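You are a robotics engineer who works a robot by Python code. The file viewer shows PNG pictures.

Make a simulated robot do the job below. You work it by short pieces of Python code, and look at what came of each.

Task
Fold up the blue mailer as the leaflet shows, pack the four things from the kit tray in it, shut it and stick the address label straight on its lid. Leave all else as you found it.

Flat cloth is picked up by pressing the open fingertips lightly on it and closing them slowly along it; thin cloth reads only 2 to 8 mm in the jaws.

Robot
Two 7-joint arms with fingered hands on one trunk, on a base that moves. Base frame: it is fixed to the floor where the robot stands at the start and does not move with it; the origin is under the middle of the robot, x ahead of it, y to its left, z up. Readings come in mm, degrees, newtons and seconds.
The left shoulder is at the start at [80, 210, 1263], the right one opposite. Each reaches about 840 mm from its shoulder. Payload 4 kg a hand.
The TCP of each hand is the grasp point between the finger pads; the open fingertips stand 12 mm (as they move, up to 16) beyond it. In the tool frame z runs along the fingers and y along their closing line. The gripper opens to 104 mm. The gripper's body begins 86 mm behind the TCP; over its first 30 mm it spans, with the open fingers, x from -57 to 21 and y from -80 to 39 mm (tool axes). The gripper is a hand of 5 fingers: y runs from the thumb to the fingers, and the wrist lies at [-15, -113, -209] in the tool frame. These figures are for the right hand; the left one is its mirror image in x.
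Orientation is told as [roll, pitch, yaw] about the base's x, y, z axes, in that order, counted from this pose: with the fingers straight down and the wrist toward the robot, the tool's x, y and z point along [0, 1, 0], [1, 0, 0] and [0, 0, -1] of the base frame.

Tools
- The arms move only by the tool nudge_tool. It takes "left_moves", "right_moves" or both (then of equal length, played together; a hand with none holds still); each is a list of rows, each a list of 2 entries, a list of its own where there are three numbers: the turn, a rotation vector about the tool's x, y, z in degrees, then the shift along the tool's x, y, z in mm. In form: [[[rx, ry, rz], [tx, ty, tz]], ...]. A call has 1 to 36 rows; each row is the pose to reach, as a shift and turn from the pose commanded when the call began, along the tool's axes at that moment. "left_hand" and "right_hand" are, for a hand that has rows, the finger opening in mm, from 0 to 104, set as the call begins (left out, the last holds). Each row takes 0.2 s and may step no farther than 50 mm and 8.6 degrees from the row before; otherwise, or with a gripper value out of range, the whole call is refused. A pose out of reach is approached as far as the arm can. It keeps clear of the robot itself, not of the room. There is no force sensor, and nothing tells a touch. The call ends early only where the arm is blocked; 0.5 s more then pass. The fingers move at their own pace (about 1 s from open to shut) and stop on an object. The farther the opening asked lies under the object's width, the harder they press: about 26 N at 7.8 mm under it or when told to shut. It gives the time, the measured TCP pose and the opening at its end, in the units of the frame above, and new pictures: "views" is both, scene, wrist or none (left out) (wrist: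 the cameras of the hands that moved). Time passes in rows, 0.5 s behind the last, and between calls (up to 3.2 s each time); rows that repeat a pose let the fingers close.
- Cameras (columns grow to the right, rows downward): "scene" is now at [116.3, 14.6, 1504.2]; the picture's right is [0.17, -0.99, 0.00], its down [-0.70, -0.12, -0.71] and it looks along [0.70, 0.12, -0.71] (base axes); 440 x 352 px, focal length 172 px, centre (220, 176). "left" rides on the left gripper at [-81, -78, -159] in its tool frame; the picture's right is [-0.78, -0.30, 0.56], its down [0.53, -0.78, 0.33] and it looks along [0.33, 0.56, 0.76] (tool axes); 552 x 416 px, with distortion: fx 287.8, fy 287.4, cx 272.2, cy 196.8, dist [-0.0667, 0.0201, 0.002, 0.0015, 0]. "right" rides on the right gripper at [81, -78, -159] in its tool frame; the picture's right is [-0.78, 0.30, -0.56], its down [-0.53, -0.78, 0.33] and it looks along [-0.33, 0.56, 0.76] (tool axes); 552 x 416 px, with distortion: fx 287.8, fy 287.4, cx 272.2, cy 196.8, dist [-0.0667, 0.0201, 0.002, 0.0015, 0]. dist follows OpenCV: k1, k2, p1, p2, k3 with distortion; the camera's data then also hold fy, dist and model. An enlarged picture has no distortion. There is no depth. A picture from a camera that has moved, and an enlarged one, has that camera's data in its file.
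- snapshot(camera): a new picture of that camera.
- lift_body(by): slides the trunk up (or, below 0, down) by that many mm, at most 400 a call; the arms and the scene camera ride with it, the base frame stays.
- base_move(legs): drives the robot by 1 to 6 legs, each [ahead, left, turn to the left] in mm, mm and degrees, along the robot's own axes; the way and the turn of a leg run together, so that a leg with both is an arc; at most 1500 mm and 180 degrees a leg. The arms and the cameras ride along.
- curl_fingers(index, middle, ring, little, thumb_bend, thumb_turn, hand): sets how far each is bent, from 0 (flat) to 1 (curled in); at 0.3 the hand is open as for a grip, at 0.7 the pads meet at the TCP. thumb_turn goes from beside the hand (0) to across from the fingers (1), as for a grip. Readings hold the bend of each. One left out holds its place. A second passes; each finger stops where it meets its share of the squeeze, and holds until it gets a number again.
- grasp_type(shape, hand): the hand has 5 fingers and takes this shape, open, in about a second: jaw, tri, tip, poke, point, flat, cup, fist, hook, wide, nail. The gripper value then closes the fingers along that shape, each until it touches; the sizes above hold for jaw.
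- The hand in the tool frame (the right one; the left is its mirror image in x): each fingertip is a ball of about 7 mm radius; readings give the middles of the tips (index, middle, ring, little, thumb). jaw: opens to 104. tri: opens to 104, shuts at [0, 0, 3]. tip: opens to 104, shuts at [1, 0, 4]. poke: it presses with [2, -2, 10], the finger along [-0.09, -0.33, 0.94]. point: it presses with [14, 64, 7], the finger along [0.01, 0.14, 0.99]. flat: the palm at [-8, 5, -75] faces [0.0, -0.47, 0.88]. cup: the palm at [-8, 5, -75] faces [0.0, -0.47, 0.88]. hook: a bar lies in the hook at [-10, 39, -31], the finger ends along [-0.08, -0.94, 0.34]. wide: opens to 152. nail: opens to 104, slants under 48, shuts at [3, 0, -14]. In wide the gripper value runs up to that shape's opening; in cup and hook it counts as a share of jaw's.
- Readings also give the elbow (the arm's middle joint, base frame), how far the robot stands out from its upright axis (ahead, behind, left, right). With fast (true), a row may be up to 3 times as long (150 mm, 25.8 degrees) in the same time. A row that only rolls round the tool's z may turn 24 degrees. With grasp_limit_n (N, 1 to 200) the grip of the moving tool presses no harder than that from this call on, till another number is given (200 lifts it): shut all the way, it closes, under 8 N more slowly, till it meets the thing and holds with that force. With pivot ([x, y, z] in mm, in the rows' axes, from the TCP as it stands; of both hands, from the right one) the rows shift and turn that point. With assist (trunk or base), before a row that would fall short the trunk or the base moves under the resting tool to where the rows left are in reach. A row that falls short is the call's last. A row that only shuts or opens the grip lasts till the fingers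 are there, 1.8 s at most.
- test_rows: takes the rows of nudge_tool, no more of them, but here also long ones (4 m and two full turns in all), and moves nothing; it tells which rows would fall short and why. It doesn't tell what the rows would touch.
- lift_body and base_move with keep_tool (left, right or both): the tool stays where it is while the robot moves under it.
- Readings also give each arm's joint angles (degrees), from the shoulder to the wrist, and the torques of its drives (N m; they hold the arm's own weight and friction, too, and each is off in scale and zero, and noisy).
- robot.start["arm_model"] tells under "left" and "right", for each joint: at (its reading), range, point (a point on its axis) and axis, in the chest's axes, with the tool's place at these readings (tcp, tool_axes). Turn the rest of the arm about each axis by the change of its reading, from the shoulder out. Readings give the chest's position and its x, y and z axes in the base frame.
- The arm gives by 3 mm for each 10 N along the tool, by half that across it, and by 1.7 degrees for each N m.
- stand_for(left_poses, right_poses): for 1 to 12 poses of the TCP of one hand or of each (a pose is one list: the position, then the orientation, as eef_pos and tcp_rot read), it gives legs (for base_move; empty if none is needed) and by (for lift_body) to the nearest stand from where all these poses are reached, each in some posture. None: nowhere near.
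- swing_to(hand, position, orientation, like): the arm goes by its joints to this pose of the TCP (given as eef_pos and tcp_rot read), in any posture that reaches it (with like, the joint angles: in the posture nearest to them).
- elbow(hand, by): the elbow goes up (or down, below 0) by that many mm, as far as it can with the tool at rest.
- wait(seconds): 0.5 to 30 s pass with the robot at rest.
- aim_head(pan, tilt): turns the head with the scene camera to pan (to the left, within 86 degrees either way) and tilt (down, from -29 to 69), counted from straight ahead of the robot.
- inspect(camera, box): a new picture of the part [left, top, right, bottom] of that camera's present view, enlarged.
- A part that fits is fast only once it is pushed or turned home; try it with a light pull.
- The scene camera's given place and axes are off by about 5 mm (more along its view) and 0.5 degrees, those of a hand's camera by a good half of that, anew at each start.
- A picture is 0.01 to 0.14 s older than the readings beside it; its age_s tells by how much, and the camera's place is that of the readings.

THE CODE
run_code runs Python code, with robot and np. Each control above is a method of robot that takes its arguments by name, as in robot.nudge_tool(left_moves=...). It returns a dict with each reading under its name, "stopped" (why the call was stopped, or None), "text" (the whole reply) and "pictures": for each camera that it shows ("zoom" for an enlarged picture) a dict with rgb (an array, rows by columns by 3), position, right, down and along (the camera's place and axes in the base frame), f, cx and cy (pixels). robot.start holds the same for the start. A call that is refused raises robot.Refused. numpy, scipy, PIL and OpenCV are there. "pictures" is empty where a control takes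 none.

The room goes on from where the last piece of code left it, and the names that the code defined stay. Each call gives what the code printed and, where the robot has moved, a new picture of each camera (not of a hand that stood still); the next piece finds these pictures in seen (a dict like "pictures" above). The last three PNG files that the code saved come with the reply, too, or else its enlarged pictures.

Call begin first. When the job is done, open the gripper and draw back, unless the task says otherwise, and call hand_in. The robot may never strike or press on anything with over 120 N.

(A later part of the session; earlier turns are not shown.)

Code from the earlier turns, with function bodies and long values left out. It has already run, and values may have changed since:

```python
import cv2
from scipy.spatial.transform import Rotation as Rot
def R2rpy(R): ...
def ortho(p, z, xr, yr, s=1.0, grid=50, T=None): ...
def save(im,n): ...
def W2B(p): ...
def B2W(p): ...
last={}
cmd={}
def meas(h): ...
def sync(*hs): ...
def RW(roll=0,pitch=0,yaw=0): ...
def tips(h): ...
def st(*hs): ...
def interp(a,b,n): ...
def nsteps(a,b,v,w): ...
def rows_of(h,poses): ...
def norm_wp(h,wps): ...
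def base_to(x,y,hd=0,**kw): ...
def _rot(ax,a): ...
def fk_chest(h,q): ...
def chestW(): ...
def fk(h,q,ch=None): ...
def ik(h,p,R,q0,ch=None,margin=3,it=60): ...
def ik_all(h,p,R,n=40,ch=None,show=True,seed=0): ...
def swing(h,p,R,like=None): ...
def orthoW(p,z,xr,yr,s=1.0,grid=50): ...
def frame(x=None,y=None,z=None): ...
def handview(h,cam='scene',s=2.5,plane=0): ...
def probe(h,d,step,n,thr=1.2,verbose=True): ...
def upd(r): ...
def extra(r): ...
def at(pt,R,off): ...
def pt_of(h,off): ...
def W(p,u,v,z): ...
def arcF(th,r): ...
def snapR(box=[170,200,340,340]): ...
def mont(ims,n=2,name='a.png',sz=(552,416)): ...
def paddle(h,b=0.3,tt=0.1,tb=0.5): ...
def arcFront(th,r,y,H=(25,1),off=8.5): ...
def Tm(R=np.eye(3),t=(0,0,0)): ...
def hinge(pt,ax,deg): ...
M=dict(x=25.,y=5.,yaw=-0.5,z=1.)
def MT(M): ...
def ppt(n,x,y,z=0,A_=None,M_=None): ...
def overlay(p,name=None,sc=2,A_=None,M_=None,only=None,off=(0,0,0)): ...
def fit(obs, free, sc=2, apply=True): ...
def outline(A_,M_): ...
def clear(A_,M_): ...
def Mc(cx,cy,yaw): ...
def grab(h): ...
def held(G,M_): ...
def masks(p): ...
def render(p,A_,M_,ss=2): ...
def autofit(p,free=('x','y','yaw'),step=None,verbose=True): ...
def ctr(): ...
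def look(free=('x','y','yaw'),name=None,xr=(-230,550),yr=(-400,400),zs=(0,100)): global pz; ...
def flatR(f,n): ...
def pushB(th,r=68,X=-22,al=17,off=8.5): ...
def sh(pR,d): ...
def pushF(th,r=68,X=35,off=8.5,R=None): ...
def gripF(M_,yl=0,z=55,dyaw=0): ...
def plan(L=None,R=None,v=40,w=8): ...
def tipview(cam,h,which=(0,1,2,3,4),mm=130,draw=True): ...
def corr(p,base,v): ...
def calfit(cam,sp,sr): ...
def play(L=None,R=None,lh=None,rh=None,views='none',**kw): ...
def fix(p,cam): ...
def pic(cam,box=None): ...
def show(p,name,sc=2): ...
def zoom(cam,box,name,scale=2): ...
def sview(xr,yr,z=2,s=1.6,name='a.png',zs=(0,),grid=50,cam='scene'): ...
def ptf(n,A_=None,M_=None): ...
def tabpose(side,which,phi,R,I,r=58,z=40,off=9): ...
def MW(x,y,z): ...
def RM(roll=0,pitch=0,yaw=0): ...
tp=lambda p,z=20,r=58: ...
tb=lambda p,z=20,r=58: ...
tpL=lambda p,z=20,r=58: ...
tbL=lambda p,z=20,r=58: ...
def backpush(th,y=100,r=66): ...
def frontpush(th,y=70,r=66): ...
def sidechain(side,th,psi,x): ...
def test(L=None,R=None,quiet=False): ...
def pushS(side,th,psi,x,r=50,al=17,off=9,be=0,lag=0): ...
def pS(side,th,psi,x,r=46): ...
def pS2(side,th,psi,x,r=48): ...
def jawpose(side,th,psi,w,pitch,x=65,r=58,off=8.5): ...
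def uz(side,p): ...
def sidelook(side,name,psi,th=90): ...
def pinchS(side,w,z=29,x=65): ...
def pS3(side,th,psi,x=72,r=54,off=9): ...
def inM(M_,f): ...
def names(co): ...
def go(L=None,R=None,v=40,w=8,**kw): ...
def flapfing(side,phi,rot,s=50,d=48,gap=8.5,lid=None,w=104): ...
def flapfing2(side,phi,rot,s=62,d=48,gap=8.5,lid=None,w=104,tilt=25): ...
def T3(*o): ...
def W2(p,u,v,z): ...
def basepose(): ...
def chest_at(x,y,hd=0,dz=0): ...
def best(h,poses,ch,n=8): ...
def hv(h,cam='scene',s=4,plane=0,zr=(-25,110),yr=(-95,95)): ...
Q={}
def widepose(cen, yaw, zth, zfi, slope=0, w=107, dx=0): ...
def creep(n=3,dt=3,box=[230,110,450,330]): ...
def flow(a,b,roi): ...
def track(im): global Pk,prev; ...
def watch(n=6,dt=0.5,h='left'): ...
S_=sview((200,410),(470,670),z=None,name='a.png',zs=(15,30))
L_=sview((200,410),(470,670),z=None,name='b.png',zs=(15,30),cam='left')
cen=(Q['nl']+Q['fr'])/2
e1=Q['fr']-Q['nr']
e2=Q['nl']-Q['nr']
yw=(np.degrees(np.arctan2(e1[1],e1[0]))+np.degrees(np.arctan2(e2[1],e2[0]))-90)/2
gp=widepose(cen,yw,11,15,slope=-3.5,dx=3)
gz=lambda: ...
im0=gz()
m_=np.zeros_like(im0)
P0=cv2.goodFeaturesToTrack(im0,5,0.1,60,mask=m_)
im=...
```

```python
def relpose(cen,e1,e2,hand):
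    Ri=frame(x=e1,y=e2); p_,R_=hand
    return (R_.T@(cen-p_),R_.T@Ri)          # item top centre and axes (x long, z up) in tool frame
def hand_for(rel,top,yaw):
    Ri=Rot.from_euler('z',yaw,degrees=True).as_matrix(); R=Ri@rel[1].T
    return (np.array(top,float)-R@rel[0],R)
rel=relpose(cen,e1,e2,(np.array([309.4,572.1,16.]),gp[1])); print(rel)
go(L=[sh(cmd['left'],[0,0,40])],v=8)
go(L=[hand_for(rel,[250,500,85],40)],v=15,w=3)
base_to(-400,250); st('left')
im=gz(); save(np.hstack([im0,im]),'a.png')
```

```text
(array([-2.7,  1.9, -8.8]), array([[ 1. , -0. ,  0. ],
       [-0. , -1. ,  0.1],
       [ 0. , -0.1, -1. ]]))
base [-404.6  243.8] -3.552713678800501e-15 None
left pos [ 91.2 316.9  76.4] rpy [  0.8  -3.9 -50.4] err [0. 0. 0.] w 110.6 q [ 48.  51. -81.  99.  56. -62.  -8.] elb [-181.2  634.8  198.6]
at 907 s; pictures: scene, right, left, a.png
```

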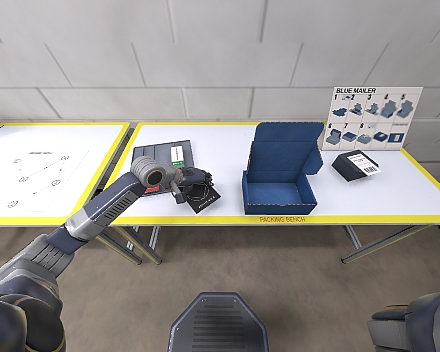

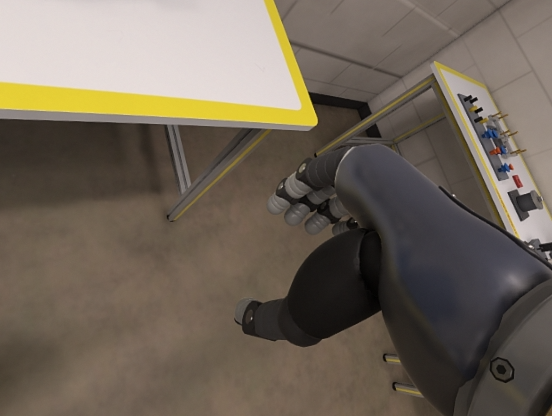

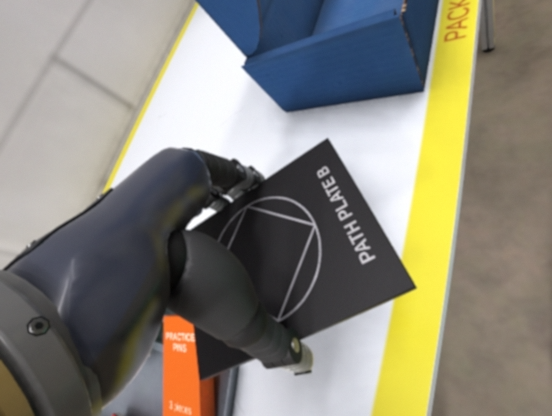

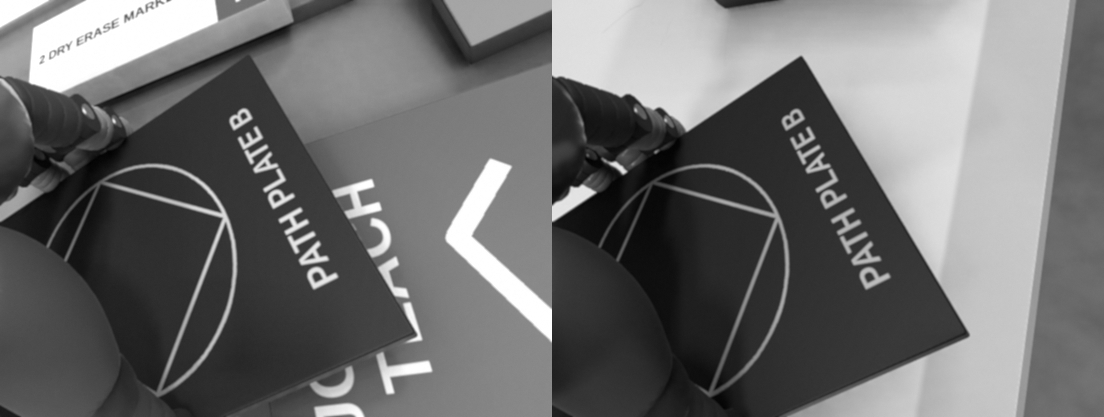

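```python
w1=hand_for(rel,[75,290,135],65); w2=hand_for(rel,[52,270,135],90)
assert test(L=[w1,w2])
go(L=[w1,w2],v=15,w=4); st('left')
base_to(-430,-15); st('left')
look(free=('x','y','yaw'),name='b.png',xr=(-60,300),yr=(-200,230),zs=(0,320))
w3=hand_for(rel,MW(76,0,135),90+M['yaw']); w4=hand_for(rel,MW(76,0,22),90+M['yaw'])
print(w3[0],R2rpy(w3[1])); test(L=[w3,w4])
```

```text
every row is in reach
left pos [ 50.6 273.4 124.5] rpy [ 0.5 -3.8  0.1] err [-0.1  0.6 -1.7] w 110.5 q [  22.   48.  -75.  112.   12. -101.   63.] elb [-124.   550.2  185.5]
base [-430.3  -10. ] -0.10000000000000142 None
left pos [ 23.9  23.1 124.9] rpy [ 0.4 -3.9  0.1] err [0. 0. 0.] w 110.5 q [  22.   48.  -75.  112.   12. -101.   63.] elb [-154.4  297.2  183.9]
{'x': 36.3, 'y': 13.2, 'yaw': 0.4}
[111.   16.5 126.2] [ 0.5 -3.9  0.3]
every row is in reach
at 912 s; pictures: scene, right, left, b.png
```

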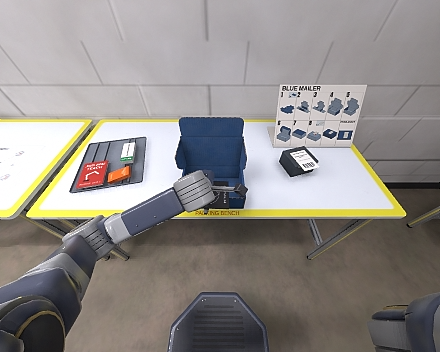

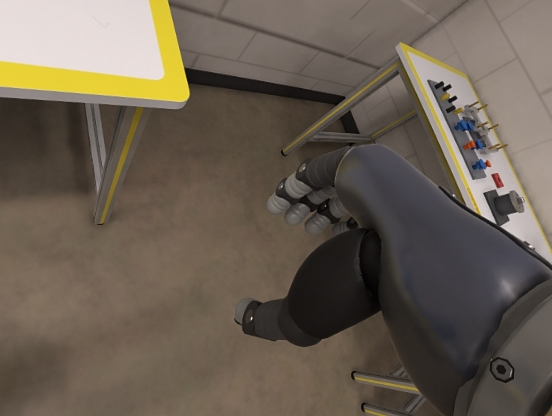

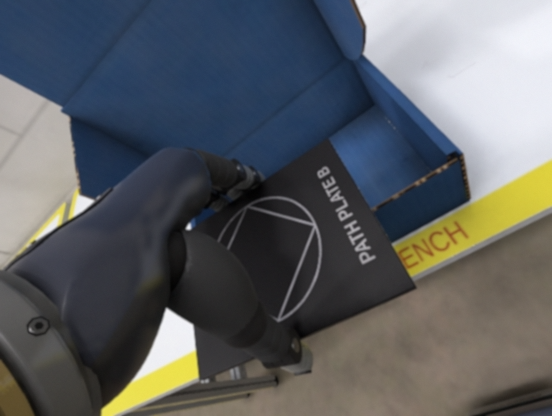

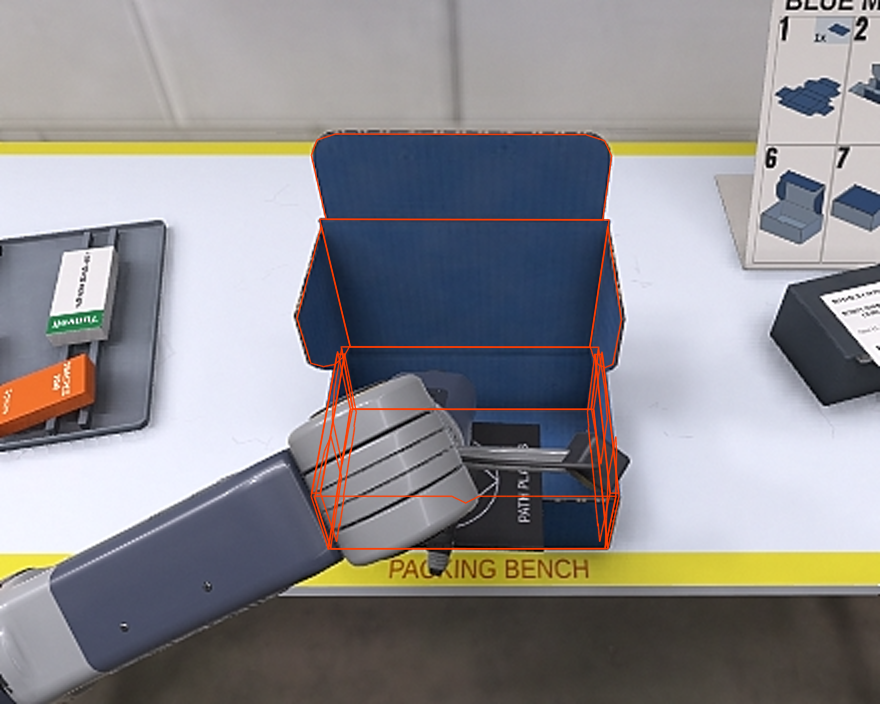

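```python
st('left')
w3=hand_for(rel,MW(82,0,132),90+M['yaw']); w4=hand_for(rel,MW(82,0,60),90+M['yaw']); w5=hand_for(rel,MW(82,0,28),90+M['yaw'])
assert test(L=[w3,w4,w5])
go(L=[w3],v=12); go(L=[w4],v=8); st('left'); print(tips('left')-MW(0,0,0))
show(pic('left'),'b.png')
go(L=[w5],v=4); st('left'); print(tips('left')-MW(0,0,0))
look(free=('x','y','yaw'),name='a.png',xr=(-60,300),yr=(-200,230),zs=(0,320))
```

```text
left pos [ 23.9  23.1 124.9] rpy [ 0.4 -3.9  0.1] err [0. 0. 0.] w 110.5 q [  22.   48.  -75.  112.   12. -101.   63.] elb [-154.4  297.2  183.9]
every row is in reach
left pos [114.9  14.5  52.6] rpy [ 0.7 -3.8  0.4] err [-2.1 -2.   1.4] w 110.5 q [ 19.  48. -74.  88.  11. -80.  59.] elb [-152.   281.7  187.3]
[[141.   -4.9  54.8]
 [136.9  12.8  53.8]
 [136.7  29.7  57.9]
 [135.1  45.4  77.4]
 [ 15.4   5.5  49.9]]
left pos [116.6  13.8  20.1] rpy [ 0.7 -3.8  0.4] err [-0.4 -2.8  0.9] w 110.5 q [ 19.  45. -76.  85.   8. -75.  61.] elb [-164.3  282.3  176. ]
[[142.7  -5.7  22.3]
 [138.6  12.1  21.3]
 [138.3  28.9  25.4]
 [136.7  44.7  44.9]
 [ 17.    4.8  17.4]]
{'x': 35.6, 'y': 12.9, 'yaw': 0.4}
at 919 s; pictures: scene, left, b.png, a.png
```

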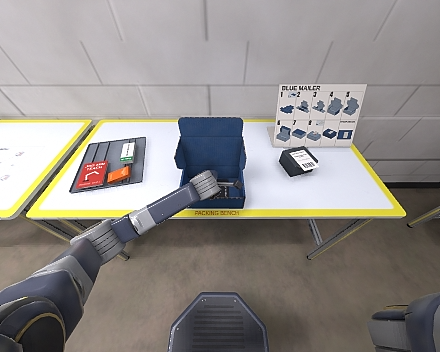

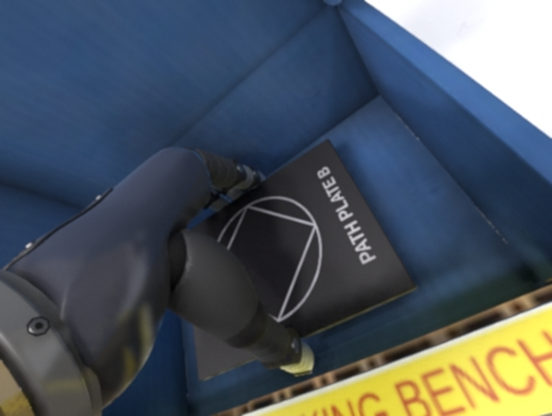

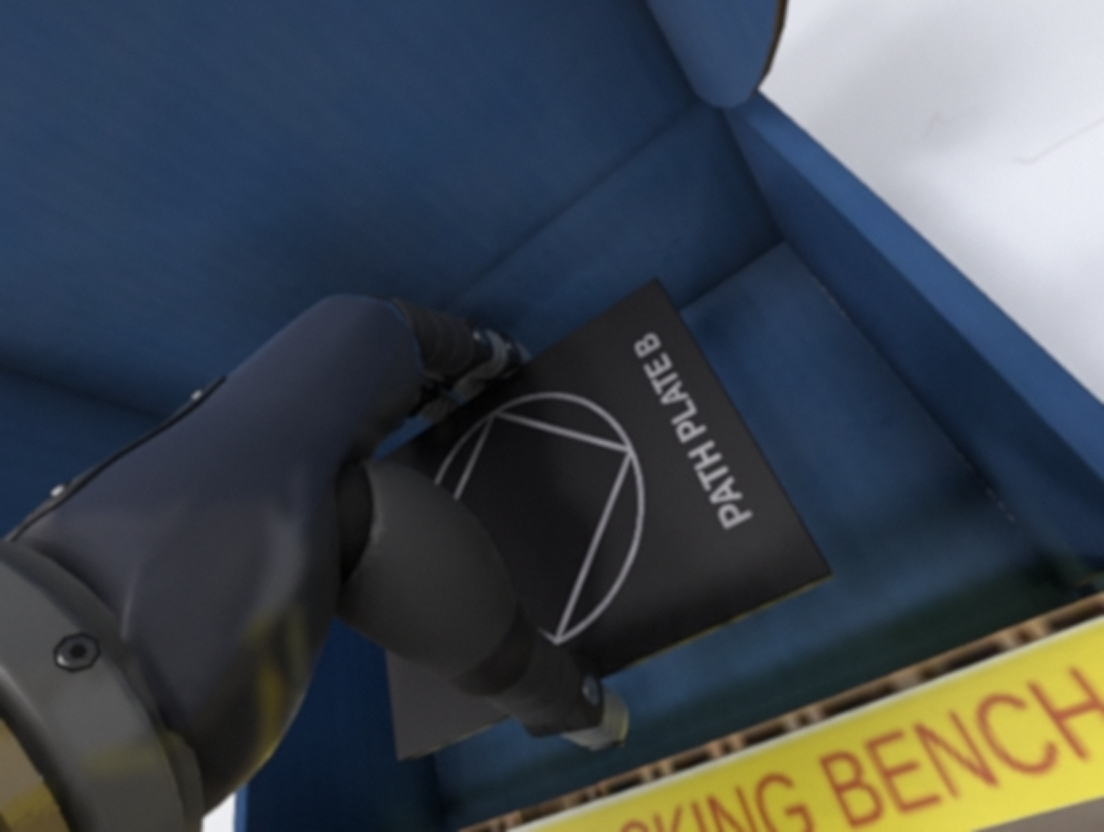

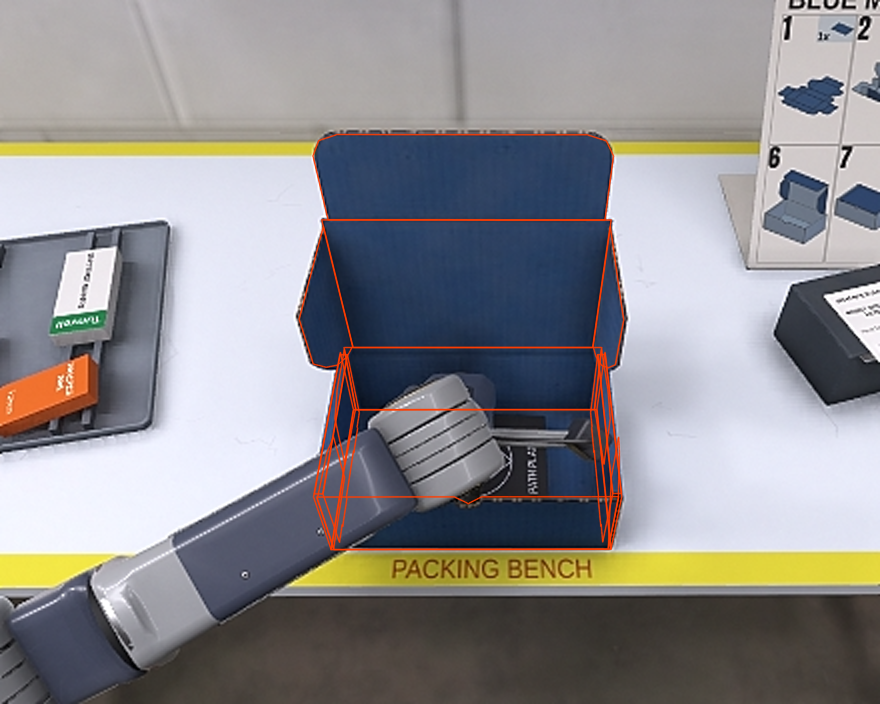

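```python
go(L=[sh(cmd['left'],[0,0,-5.5])],v=2); st('left'); print(tips('left')-MW(0,0,0))
upd(robot.curl_fingers(hand='left',index=0.24,middle=0.255,ring=0.255,little=0.26,thumb_bend=0.24,thumb_turn=1.0)); upd(robot.wait(seconds=0.5))
print(tips('left')-MW(0,0,0),last['left_bend']); show(pic('left'),'b.png')
go(L=[sh(cmd['left'],[0,0,25])],v=4); go(L=[sh(cmd['left'],[-2,0,80])],v=10)
go(L=[sh(cmd['left'],[-70,0,20]),(np.array([20,260,170.]),RW(0,0,-40))],v=25)
look(free=('x','y','yaw'),name='a.png',xr=(-60,300),yr=(-200,230),zs=(0,320))
```

```text
left pos [115.6  13.6  13.5] rpy [ 0.7 -3.8  0.4] err [-1.4 -3.  -0.2] w 110.5 q [ 20.  44. -77.  85.   8. -74.  61.] elb [-165.3  284.3  170.9]
[[142.5  -5.5  15.7]
 [138.4  12.3  14.7]
 [138.1  29.1  18.8]
 [136.5  44.9  38.3]
 [ 16.9   5.   10.8]]
[[142.8  -5.   17.1]
 [147.1  13.   16.7]
 [144.9  29.5  22.3]
 [138.4  45.6  39.6]
 [ 10.7   1.   12.7]] [0.27, 0.26, 0.26, 0.26, 0.05, 1.0]
{'x': 37.2, 'y': 31.3, 'yaw': -10.4}
at 928 s; pictures: scene, left, b.png, a.png
```

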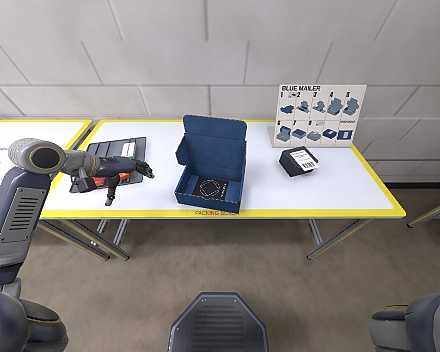

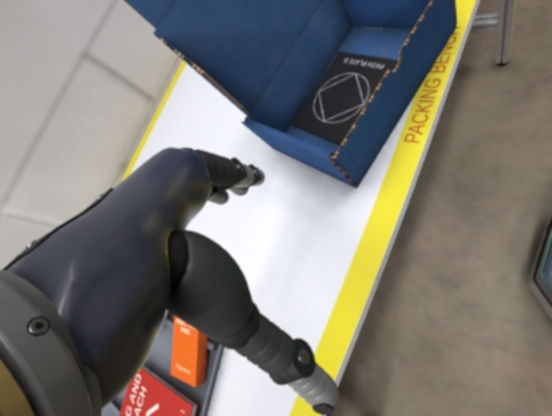

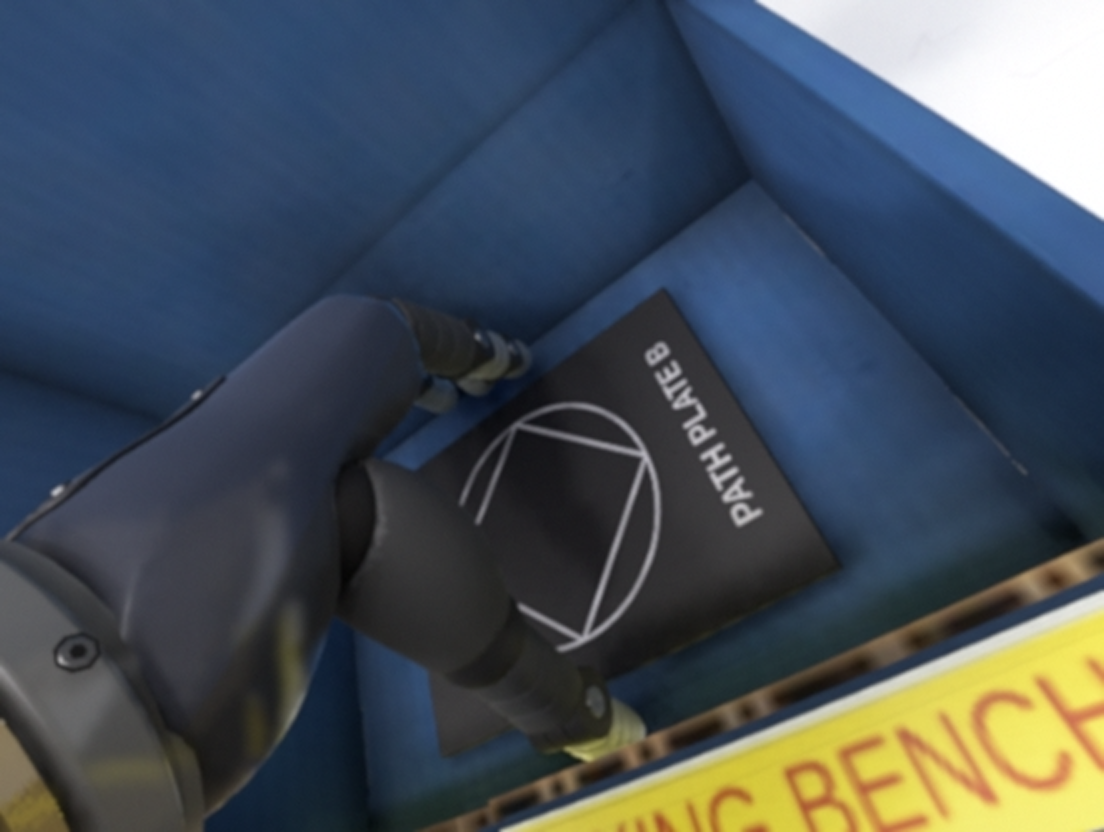

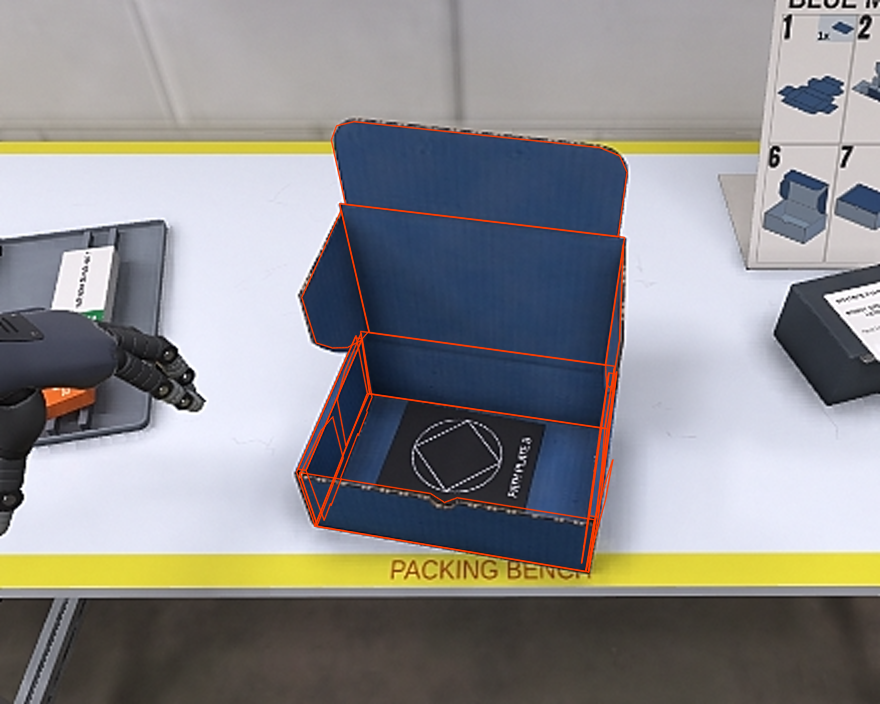

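```python
S_=sview((20,230),(-100,170),z=11,s=3,name='c.png',zs=(0,20))
go(L=[None]*3,lh=122)
base_to(-330,370)
go(L=[(np.array([202,565,110.]),RW(0,0,-78))],v=25); st('left')
S_=sview((100,310),(460,670),z=None,name='a.png',zs=(15,30))
L_=sview((100,310),(460,670),z=None,name='b.png',zs=(15,30),cam='left')
```

```text
base [-324.7  369.1] -0.8000000000000043 None
left pos [201.8 563.8 111.6] rpy [  0.3   0.  -78.2] err [-0.2 -1.2  1.6] w 115.9 q [ 47.  61. -63.  74.  86. -85. -59.] elb [-83.5 772.2 234.7]
at 936 s; pictures: scene, right, left, c.png, a.png, b.png
```

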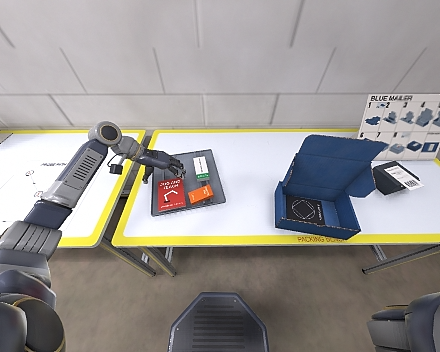

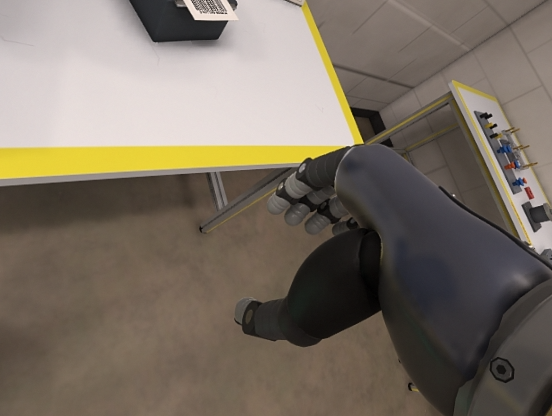

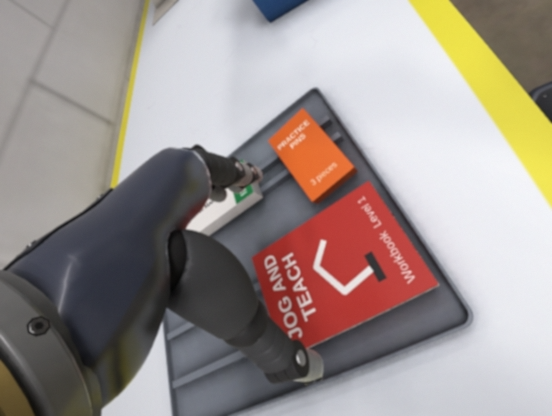

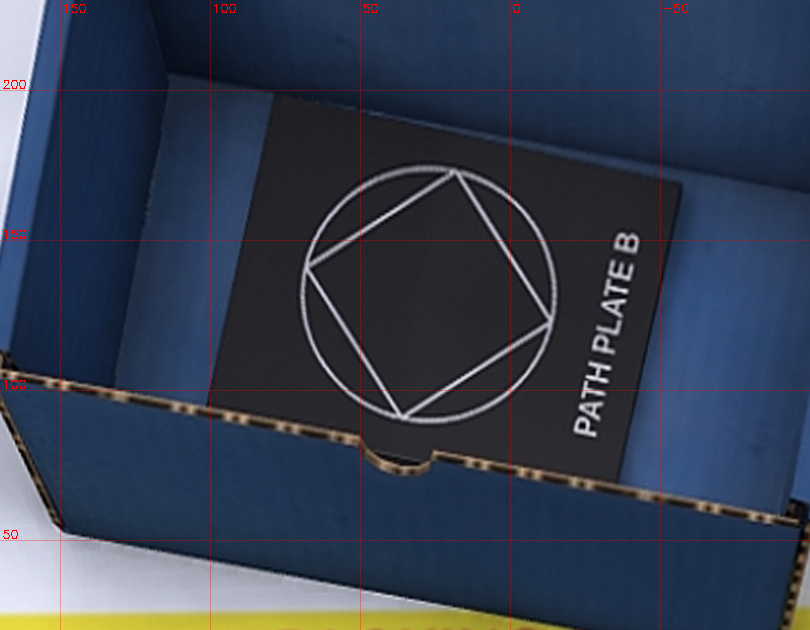

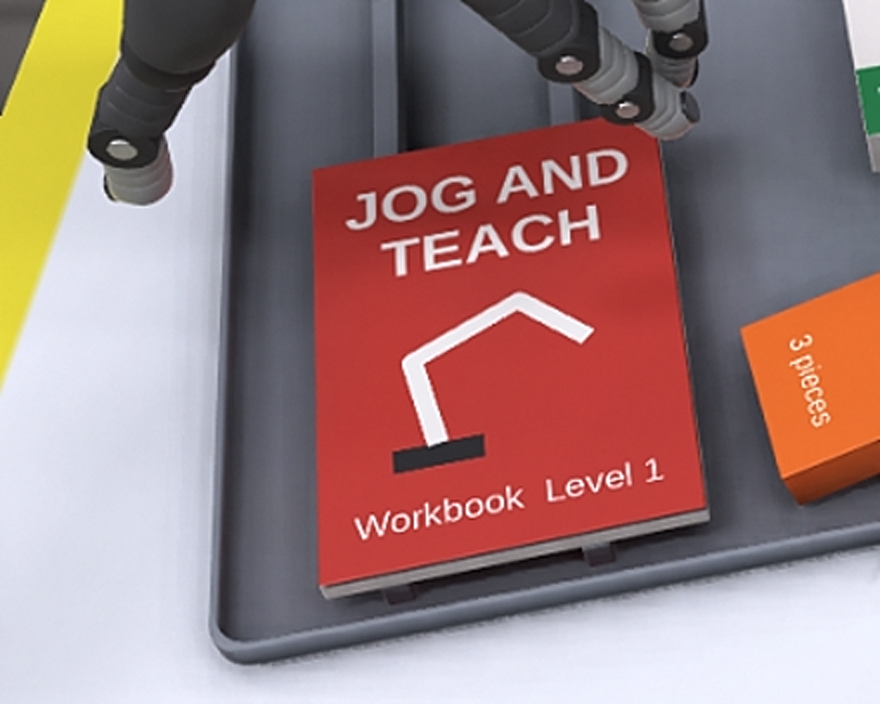

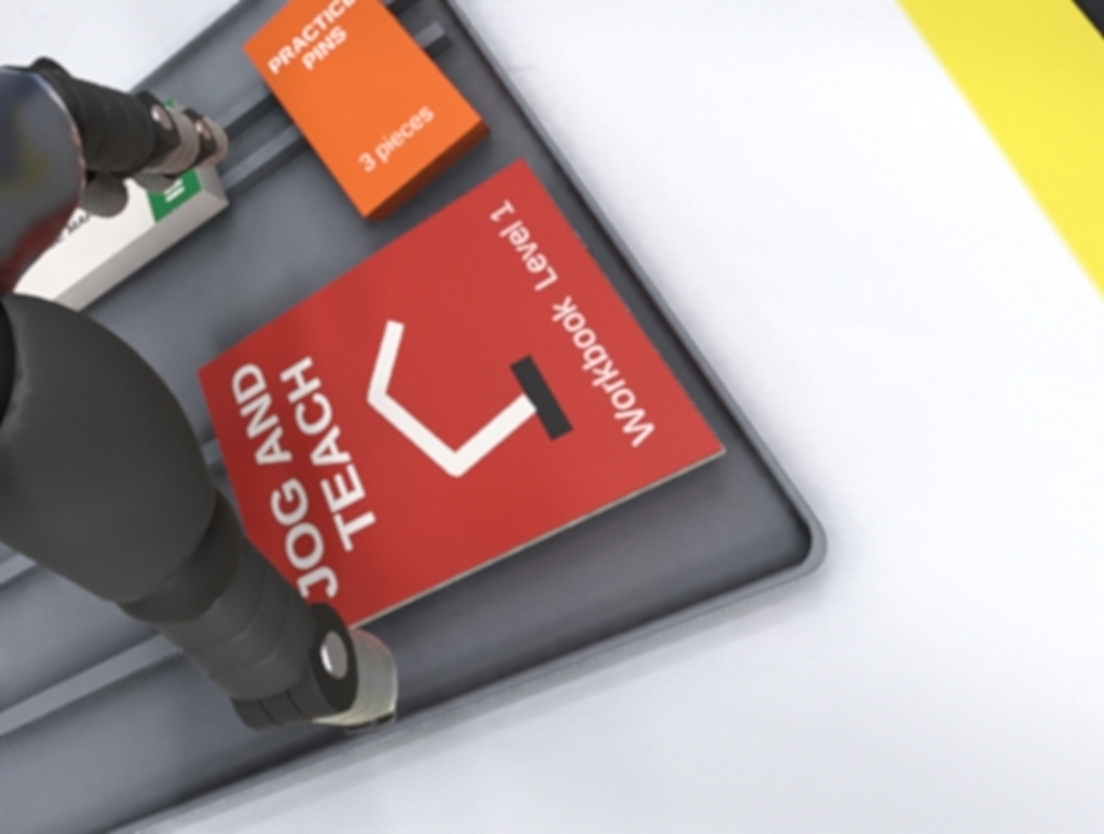

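```python
for k,o in {'nr':[(S_,707,508),(L_,526,158)],'nl':[(S_,320,586),(L_,724,449)],'bar':[(S_,393,452),(L_,552,440)],'hand':[(S_,594,330),(L_,389,320)],'pfl':[(S_,741,329),(L_,366,215)],'pnl':[(S_,783,476),(L_,482,122)]}.items():
    Q[k],res_=T3(*o); print(k,Q[k],res_)
zb=(Q['nr'][2]+Q['nl'][2])/2
Q['fr']=W2(L_,198,371,zb); Q['fl']=W2(S_,313,170,zb); print(Q['fr'],Q['fl'])
cen=(Q['nl']+Q['fr']+Q['nr']+Q['fl'])/4; e1=(Q['fr']-Q['nr']+Q['fl']-Q['nl'])/2; e2=(Q['nl']-Q['nr']+Q['fl']-Q['fr'])/2
yw=(np.degrees(np.arctan2(e1[1],e1[0]))+np.degrees(np.arctan2(e2[1],e2[0]))-90)/2; print(cen,yw,np.linalg.norm(e1),np.linalg.norm(e2))
print('pin gap',-(Q['pfl']-Q['nr'])@e2/np.linalg.norm(e2),'at',(Q['pfl']-cen)@e1/np.linalg.norm(e1))
```

```text
nr [143.1 493.1  19.9] [0.6, 0.6]
nl [119.4 595.   20. ] [0.2, 0.2]
bar [161.2 583.4  21.1] [0.0, 0.0]
hand [202.6 533.   21.6] [0.1, 0.1]
pfl [203.6 490.5  19.8] [0.3, 0.3]
pnl [153.3 473.1  19.7] [0.6, 0.6]
[287.5 527.3  20. ] [263.6 629.5  20. ]
[203.4 561.2  20. ] 13.265945935575289 148.3428686399163 104.7651817229309
pin gap 16.31872516110534 at -16.160421807254785
at 936 s; pictures: none, as the robot has not moved
```

```python
gp=widepose(cen,yw,12,14,slope=-1,dx=4,w=104)
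go(L=[sh(gp,[0,0,35])],v=12,lh=119); go(L=[gp,None],v=3); st('left'); print(tips('left'))
upd(robot.curl_fingers(hand='left',index=0.31,middle=0.40,ring=0.40,little=0.3,thumb_bend=0.44,thumb_turn=1.0)); upd(robot.wait(seconds=0.5))
st('left'); print(tips('left'),last['left_bend']); hg=meas('left')
go(L=[sh(cmd['left'],[0,0,22]),None],v=3); st('left'); print(tips('left'),last['left_bend'])
im0=gz(); upd(robot.wait(seconds=3)); im=gz(); save(np.hstack([im0,im]),'b.png')
S_=sview((100,310),(460,670),z=None,name='a.png',zs=(15,60))
```

```text
left pos [208.8 562.4  16.8] rpy [ -0.8  -1.9 -76.9] err [1.6 0.3 1.6] w 117.1 q [ 46.  52. -66.  64.  83. -77. -70.] elb [-93.4 752.2 202.4]
[[217.8 498.2  19. ]
 [233.7 501.   19.4]
 [251.4 503.6  22.5]
 [264.7 511.4  41.2]
 [194.1 627.1  16.8]]
left pos [208.9 563.1  17.5] rpy [ -0.8  -1.6 -77. ] err [1.6 0.9 2.3] w 105.9 q [ 45.  53. -66.  64.  83. -77. -70.] elb [-92.2 754.4 200.5]
[[215.5 505.2  16.6]
 [232.3 513.8  15.3]
 [248.5 516.3  19.7]
 [263.3 517.6  37.9]
 [202.  625.5  15.9]] [0.32, 0.34, 0.34, 0.31, 0.34, 0.99]
left pos [208.4 562.8  36.5] rpy [ -0.7  -1.8 -77. ] err [ 1.2  0.7 -0.7] w 105.2 q [ 46.  54. -65.  67.  83. -79. -67.] elb [-93.8 759.3 204.3]
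[[215.1 505.   35.8]
 [233.2 512.3  35. ]
 [248.1 516.1  39. ]
 [262.8 517.4  57.2]
 [201.6 625.3  34.6]] [0.32, 0.34, 0.33, 0.31, 0.34, 0.98]
at 950 s; pictures: scene, left, b.png, a.png
```

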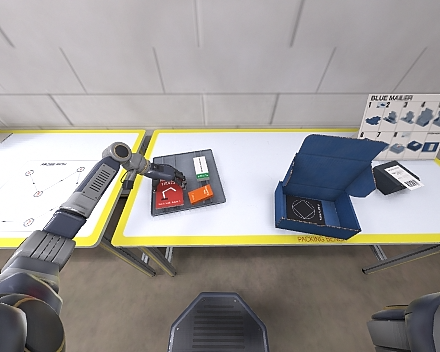

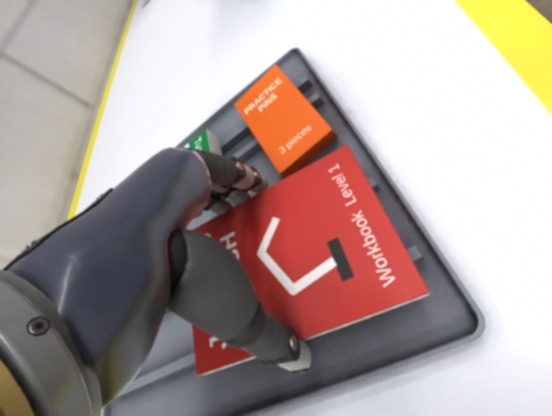

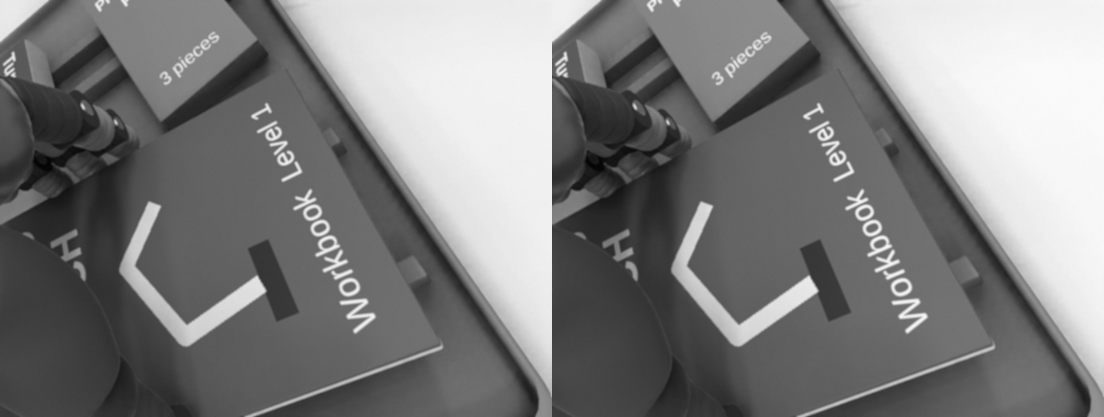

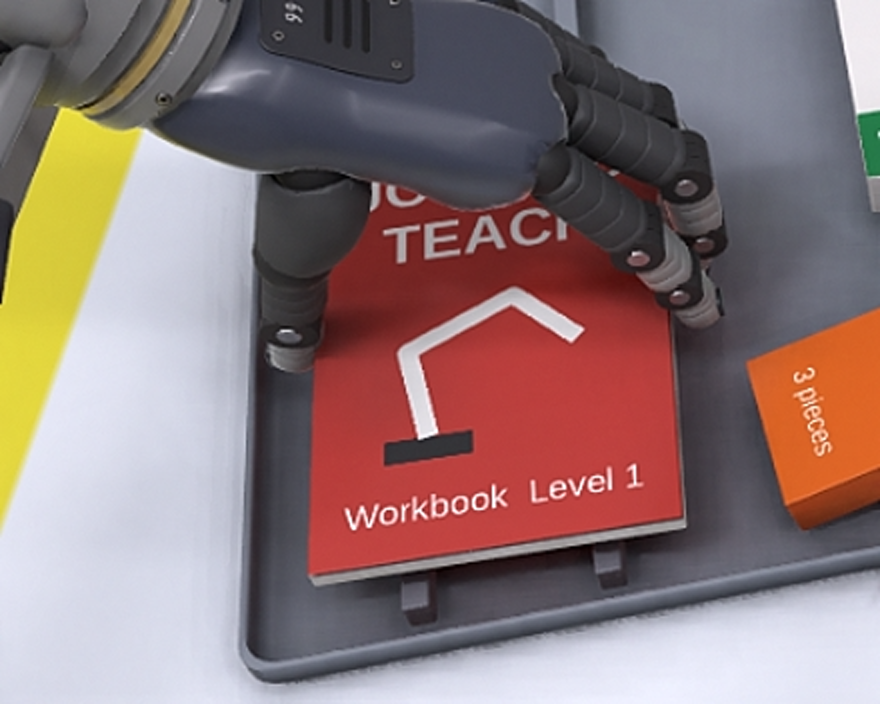

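```python
pL2_=pic('left')
a_,r1=T3((S_,685,517),(pL2_,2*345.5,2*144.5)); b_,r2=T3((S_,309,576),(pL2_,2*429.5,2*291.5)); print(a_,r1,b_,r2)
zt=(a_[2]+b_[2])/2; c_=W2(pL2_,2*197,2*373,zt); print(c_,np.linalg.norm(c_-b_),np.linalg.norm(a_-b_))
e2=b_-a_; e2[2]=0; e1=np.array([e2[1],-e2[0],0]); cen=(a_+b_)/2+74*e1/np.linalg.norm(e1); print(cen,np.degrees(np.arctan2(e1[1],e1[0])))
rel=relpose(cen,e1,e2,meas('left')); print(rel)
go(L=[sh(cmd['left'],[0,0,35])],v=8)
go(L=[hand_for(rel,[190,490,85],35)],v=15,w=3)
base_to(-420,240)
w1=hand_for(rel,[75,310,135],60); w2=hand_for(rel,[55,280,135],80)
assert test(L=[w1,w2])
go(L=[w1,w2],v=15,w=4)
base_to(-430,-10); st('left')
look(free=('x','y','yaw'),name='b.png',xr=(-60,300),yr=(-200,230),zs=(0,320))
im=gz(); save(np.hstack([im0,im]),'a.png')
```

```text
[144.1 499.2  30.8] [1.5, 1.5] [124.9 602.9  29.4] [0.8, 0.8]
[287.2 628.   30.1] 164.21341033191257 105.43717636271282
[207.3 564.5  30.1] 10.46687901265008
(array([-0.6, -2.2,  6.4]), array([[ 1.,  0., -0.],
       [ 0., -1.,  0.],
       [-0., -0., -1.]]))
base [-426.2  234.4] -0.8000000000000043 None
every row is in reach
base [-423.    -6.1] -0.5000000000000036 None
left pos [ 53.6  39.2 140.1] rpy [-0.8 -1.6 -7.5] err [0. 0. 0.] w 104.9 q [ 26.  50. -69. 110.  22. -95.  50.] elb [-148.3  319.8  191.1]
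{'x': 37.1, 'y': 30.8, 'yaw': -10.5}
at 961 s; pictures: scene, right, left, b.png, a.png
```

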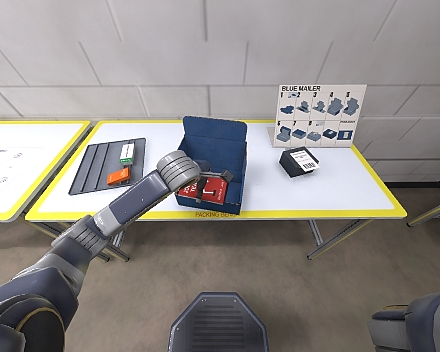

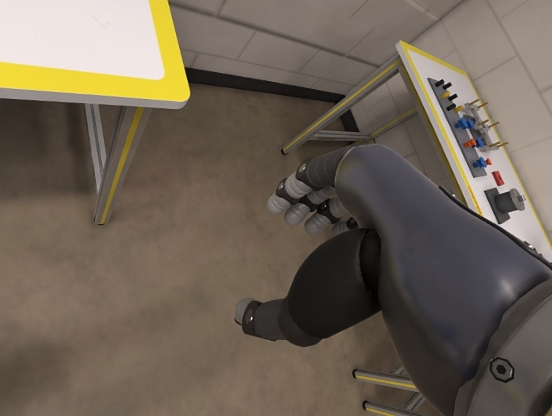

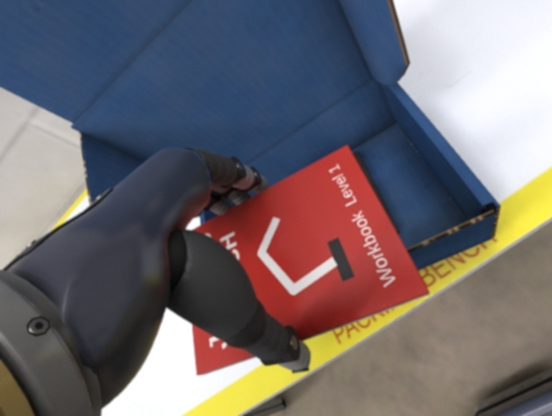

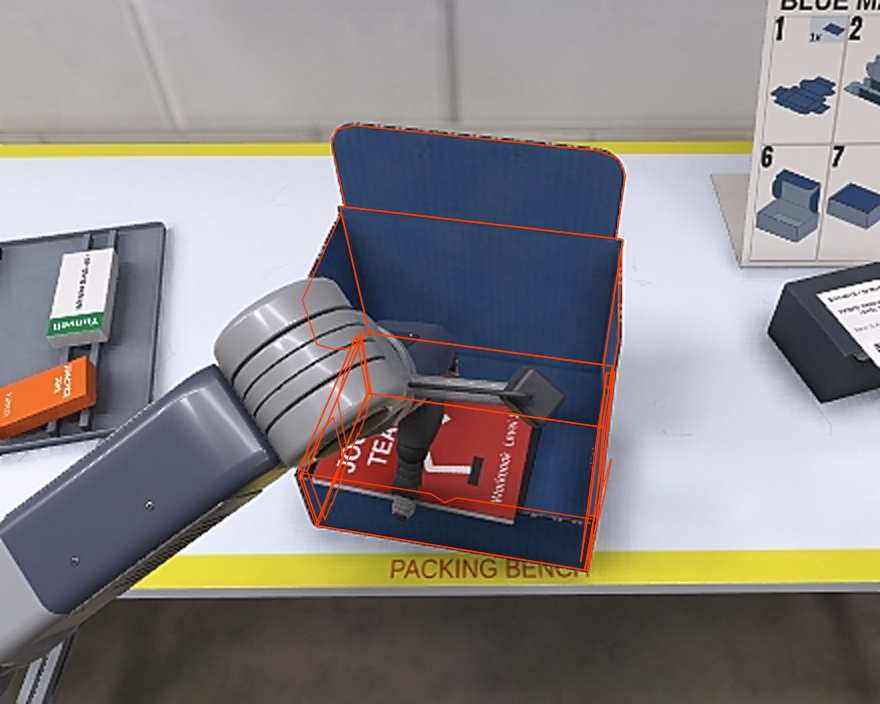

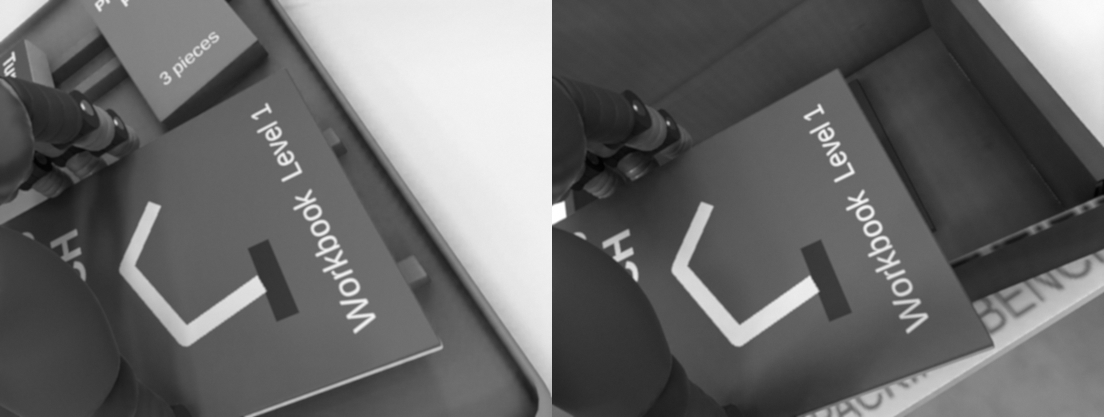

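```python
def BF(p): return np.round((np.asarray(p)-MW(0,0,0))@Rot.from_euler('z',M['yaw'],degrees=True).as_matrix(),1)
Rpl=hand_for(rel,[0,0,0],90+M['yaw'])[1]
w3=(MW(83,0,135),Rpl); w4=(MW(83,0,55),Rpl); w5=(MW(83,0,22),Rpl)
assert test(L=[w3,w4,w5])
go(L=[(MW(20,0,138),Rpl),w3],v=12); go(L=[w4],v=8); go(L=[w5],v=3); st('left'); print(BF(tips('left')))
show(pic('left'),'b.png')
go(L=[None]*4,lh=115); print(BF(tips('left')))
go(L=[sh(cmd['left'],[0,0,30])],v=4); print(BF(tips('left'))); show(pic('left'),'c.png')
go(L=[(MW(83,0,75),Rpl)],v=8,lh=80)
go(L=[(MW(80,0,125),Rpl),(MW(-10,0,150),Rpl),(MW(-40,230,170),RW(0,0,-40))],v=20)
look(free=('x','y','yaw'),name='a.png',xr=(-60,300),yr=(-200,230),zs=(0,320))
```

```text
every row is in reach
left pos [120.3  15.7  23.7] rpy [-0.6 -2.  -8. ] err [1.7 0.1 1.7] w 104.9 q [ 22.  43. -73.  86.  14. -71.  48.] elb [-165.7  296.3  168.2]
[[142.7  -3.6  23.2]
 [138.8  15.6  22.4]
 [137.8  30.9  26.4]
 [139.1  45.5  44.6]
 [ 22.    5.   21.6]]
[[148.2  -2.6  26.2]
 [150.   14.9  27.3]
 [147.7  30.1  28.6]
 [145.   45.6  49.3]
 [ 18.7  -2.2  23.9]]
[[146.5  -1.6  55. ]
 [147.5  15.   53.8]
 [146.1  31.   57.4]
 [143.4  46.5  78.1]
 [ 17.   -1.2  52.7]]
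{'x': 43.8, 'y': 30.8, 'yaw': -11.2}
at 979 s; pictures: scene, left, b.png, c.png, a.png
```

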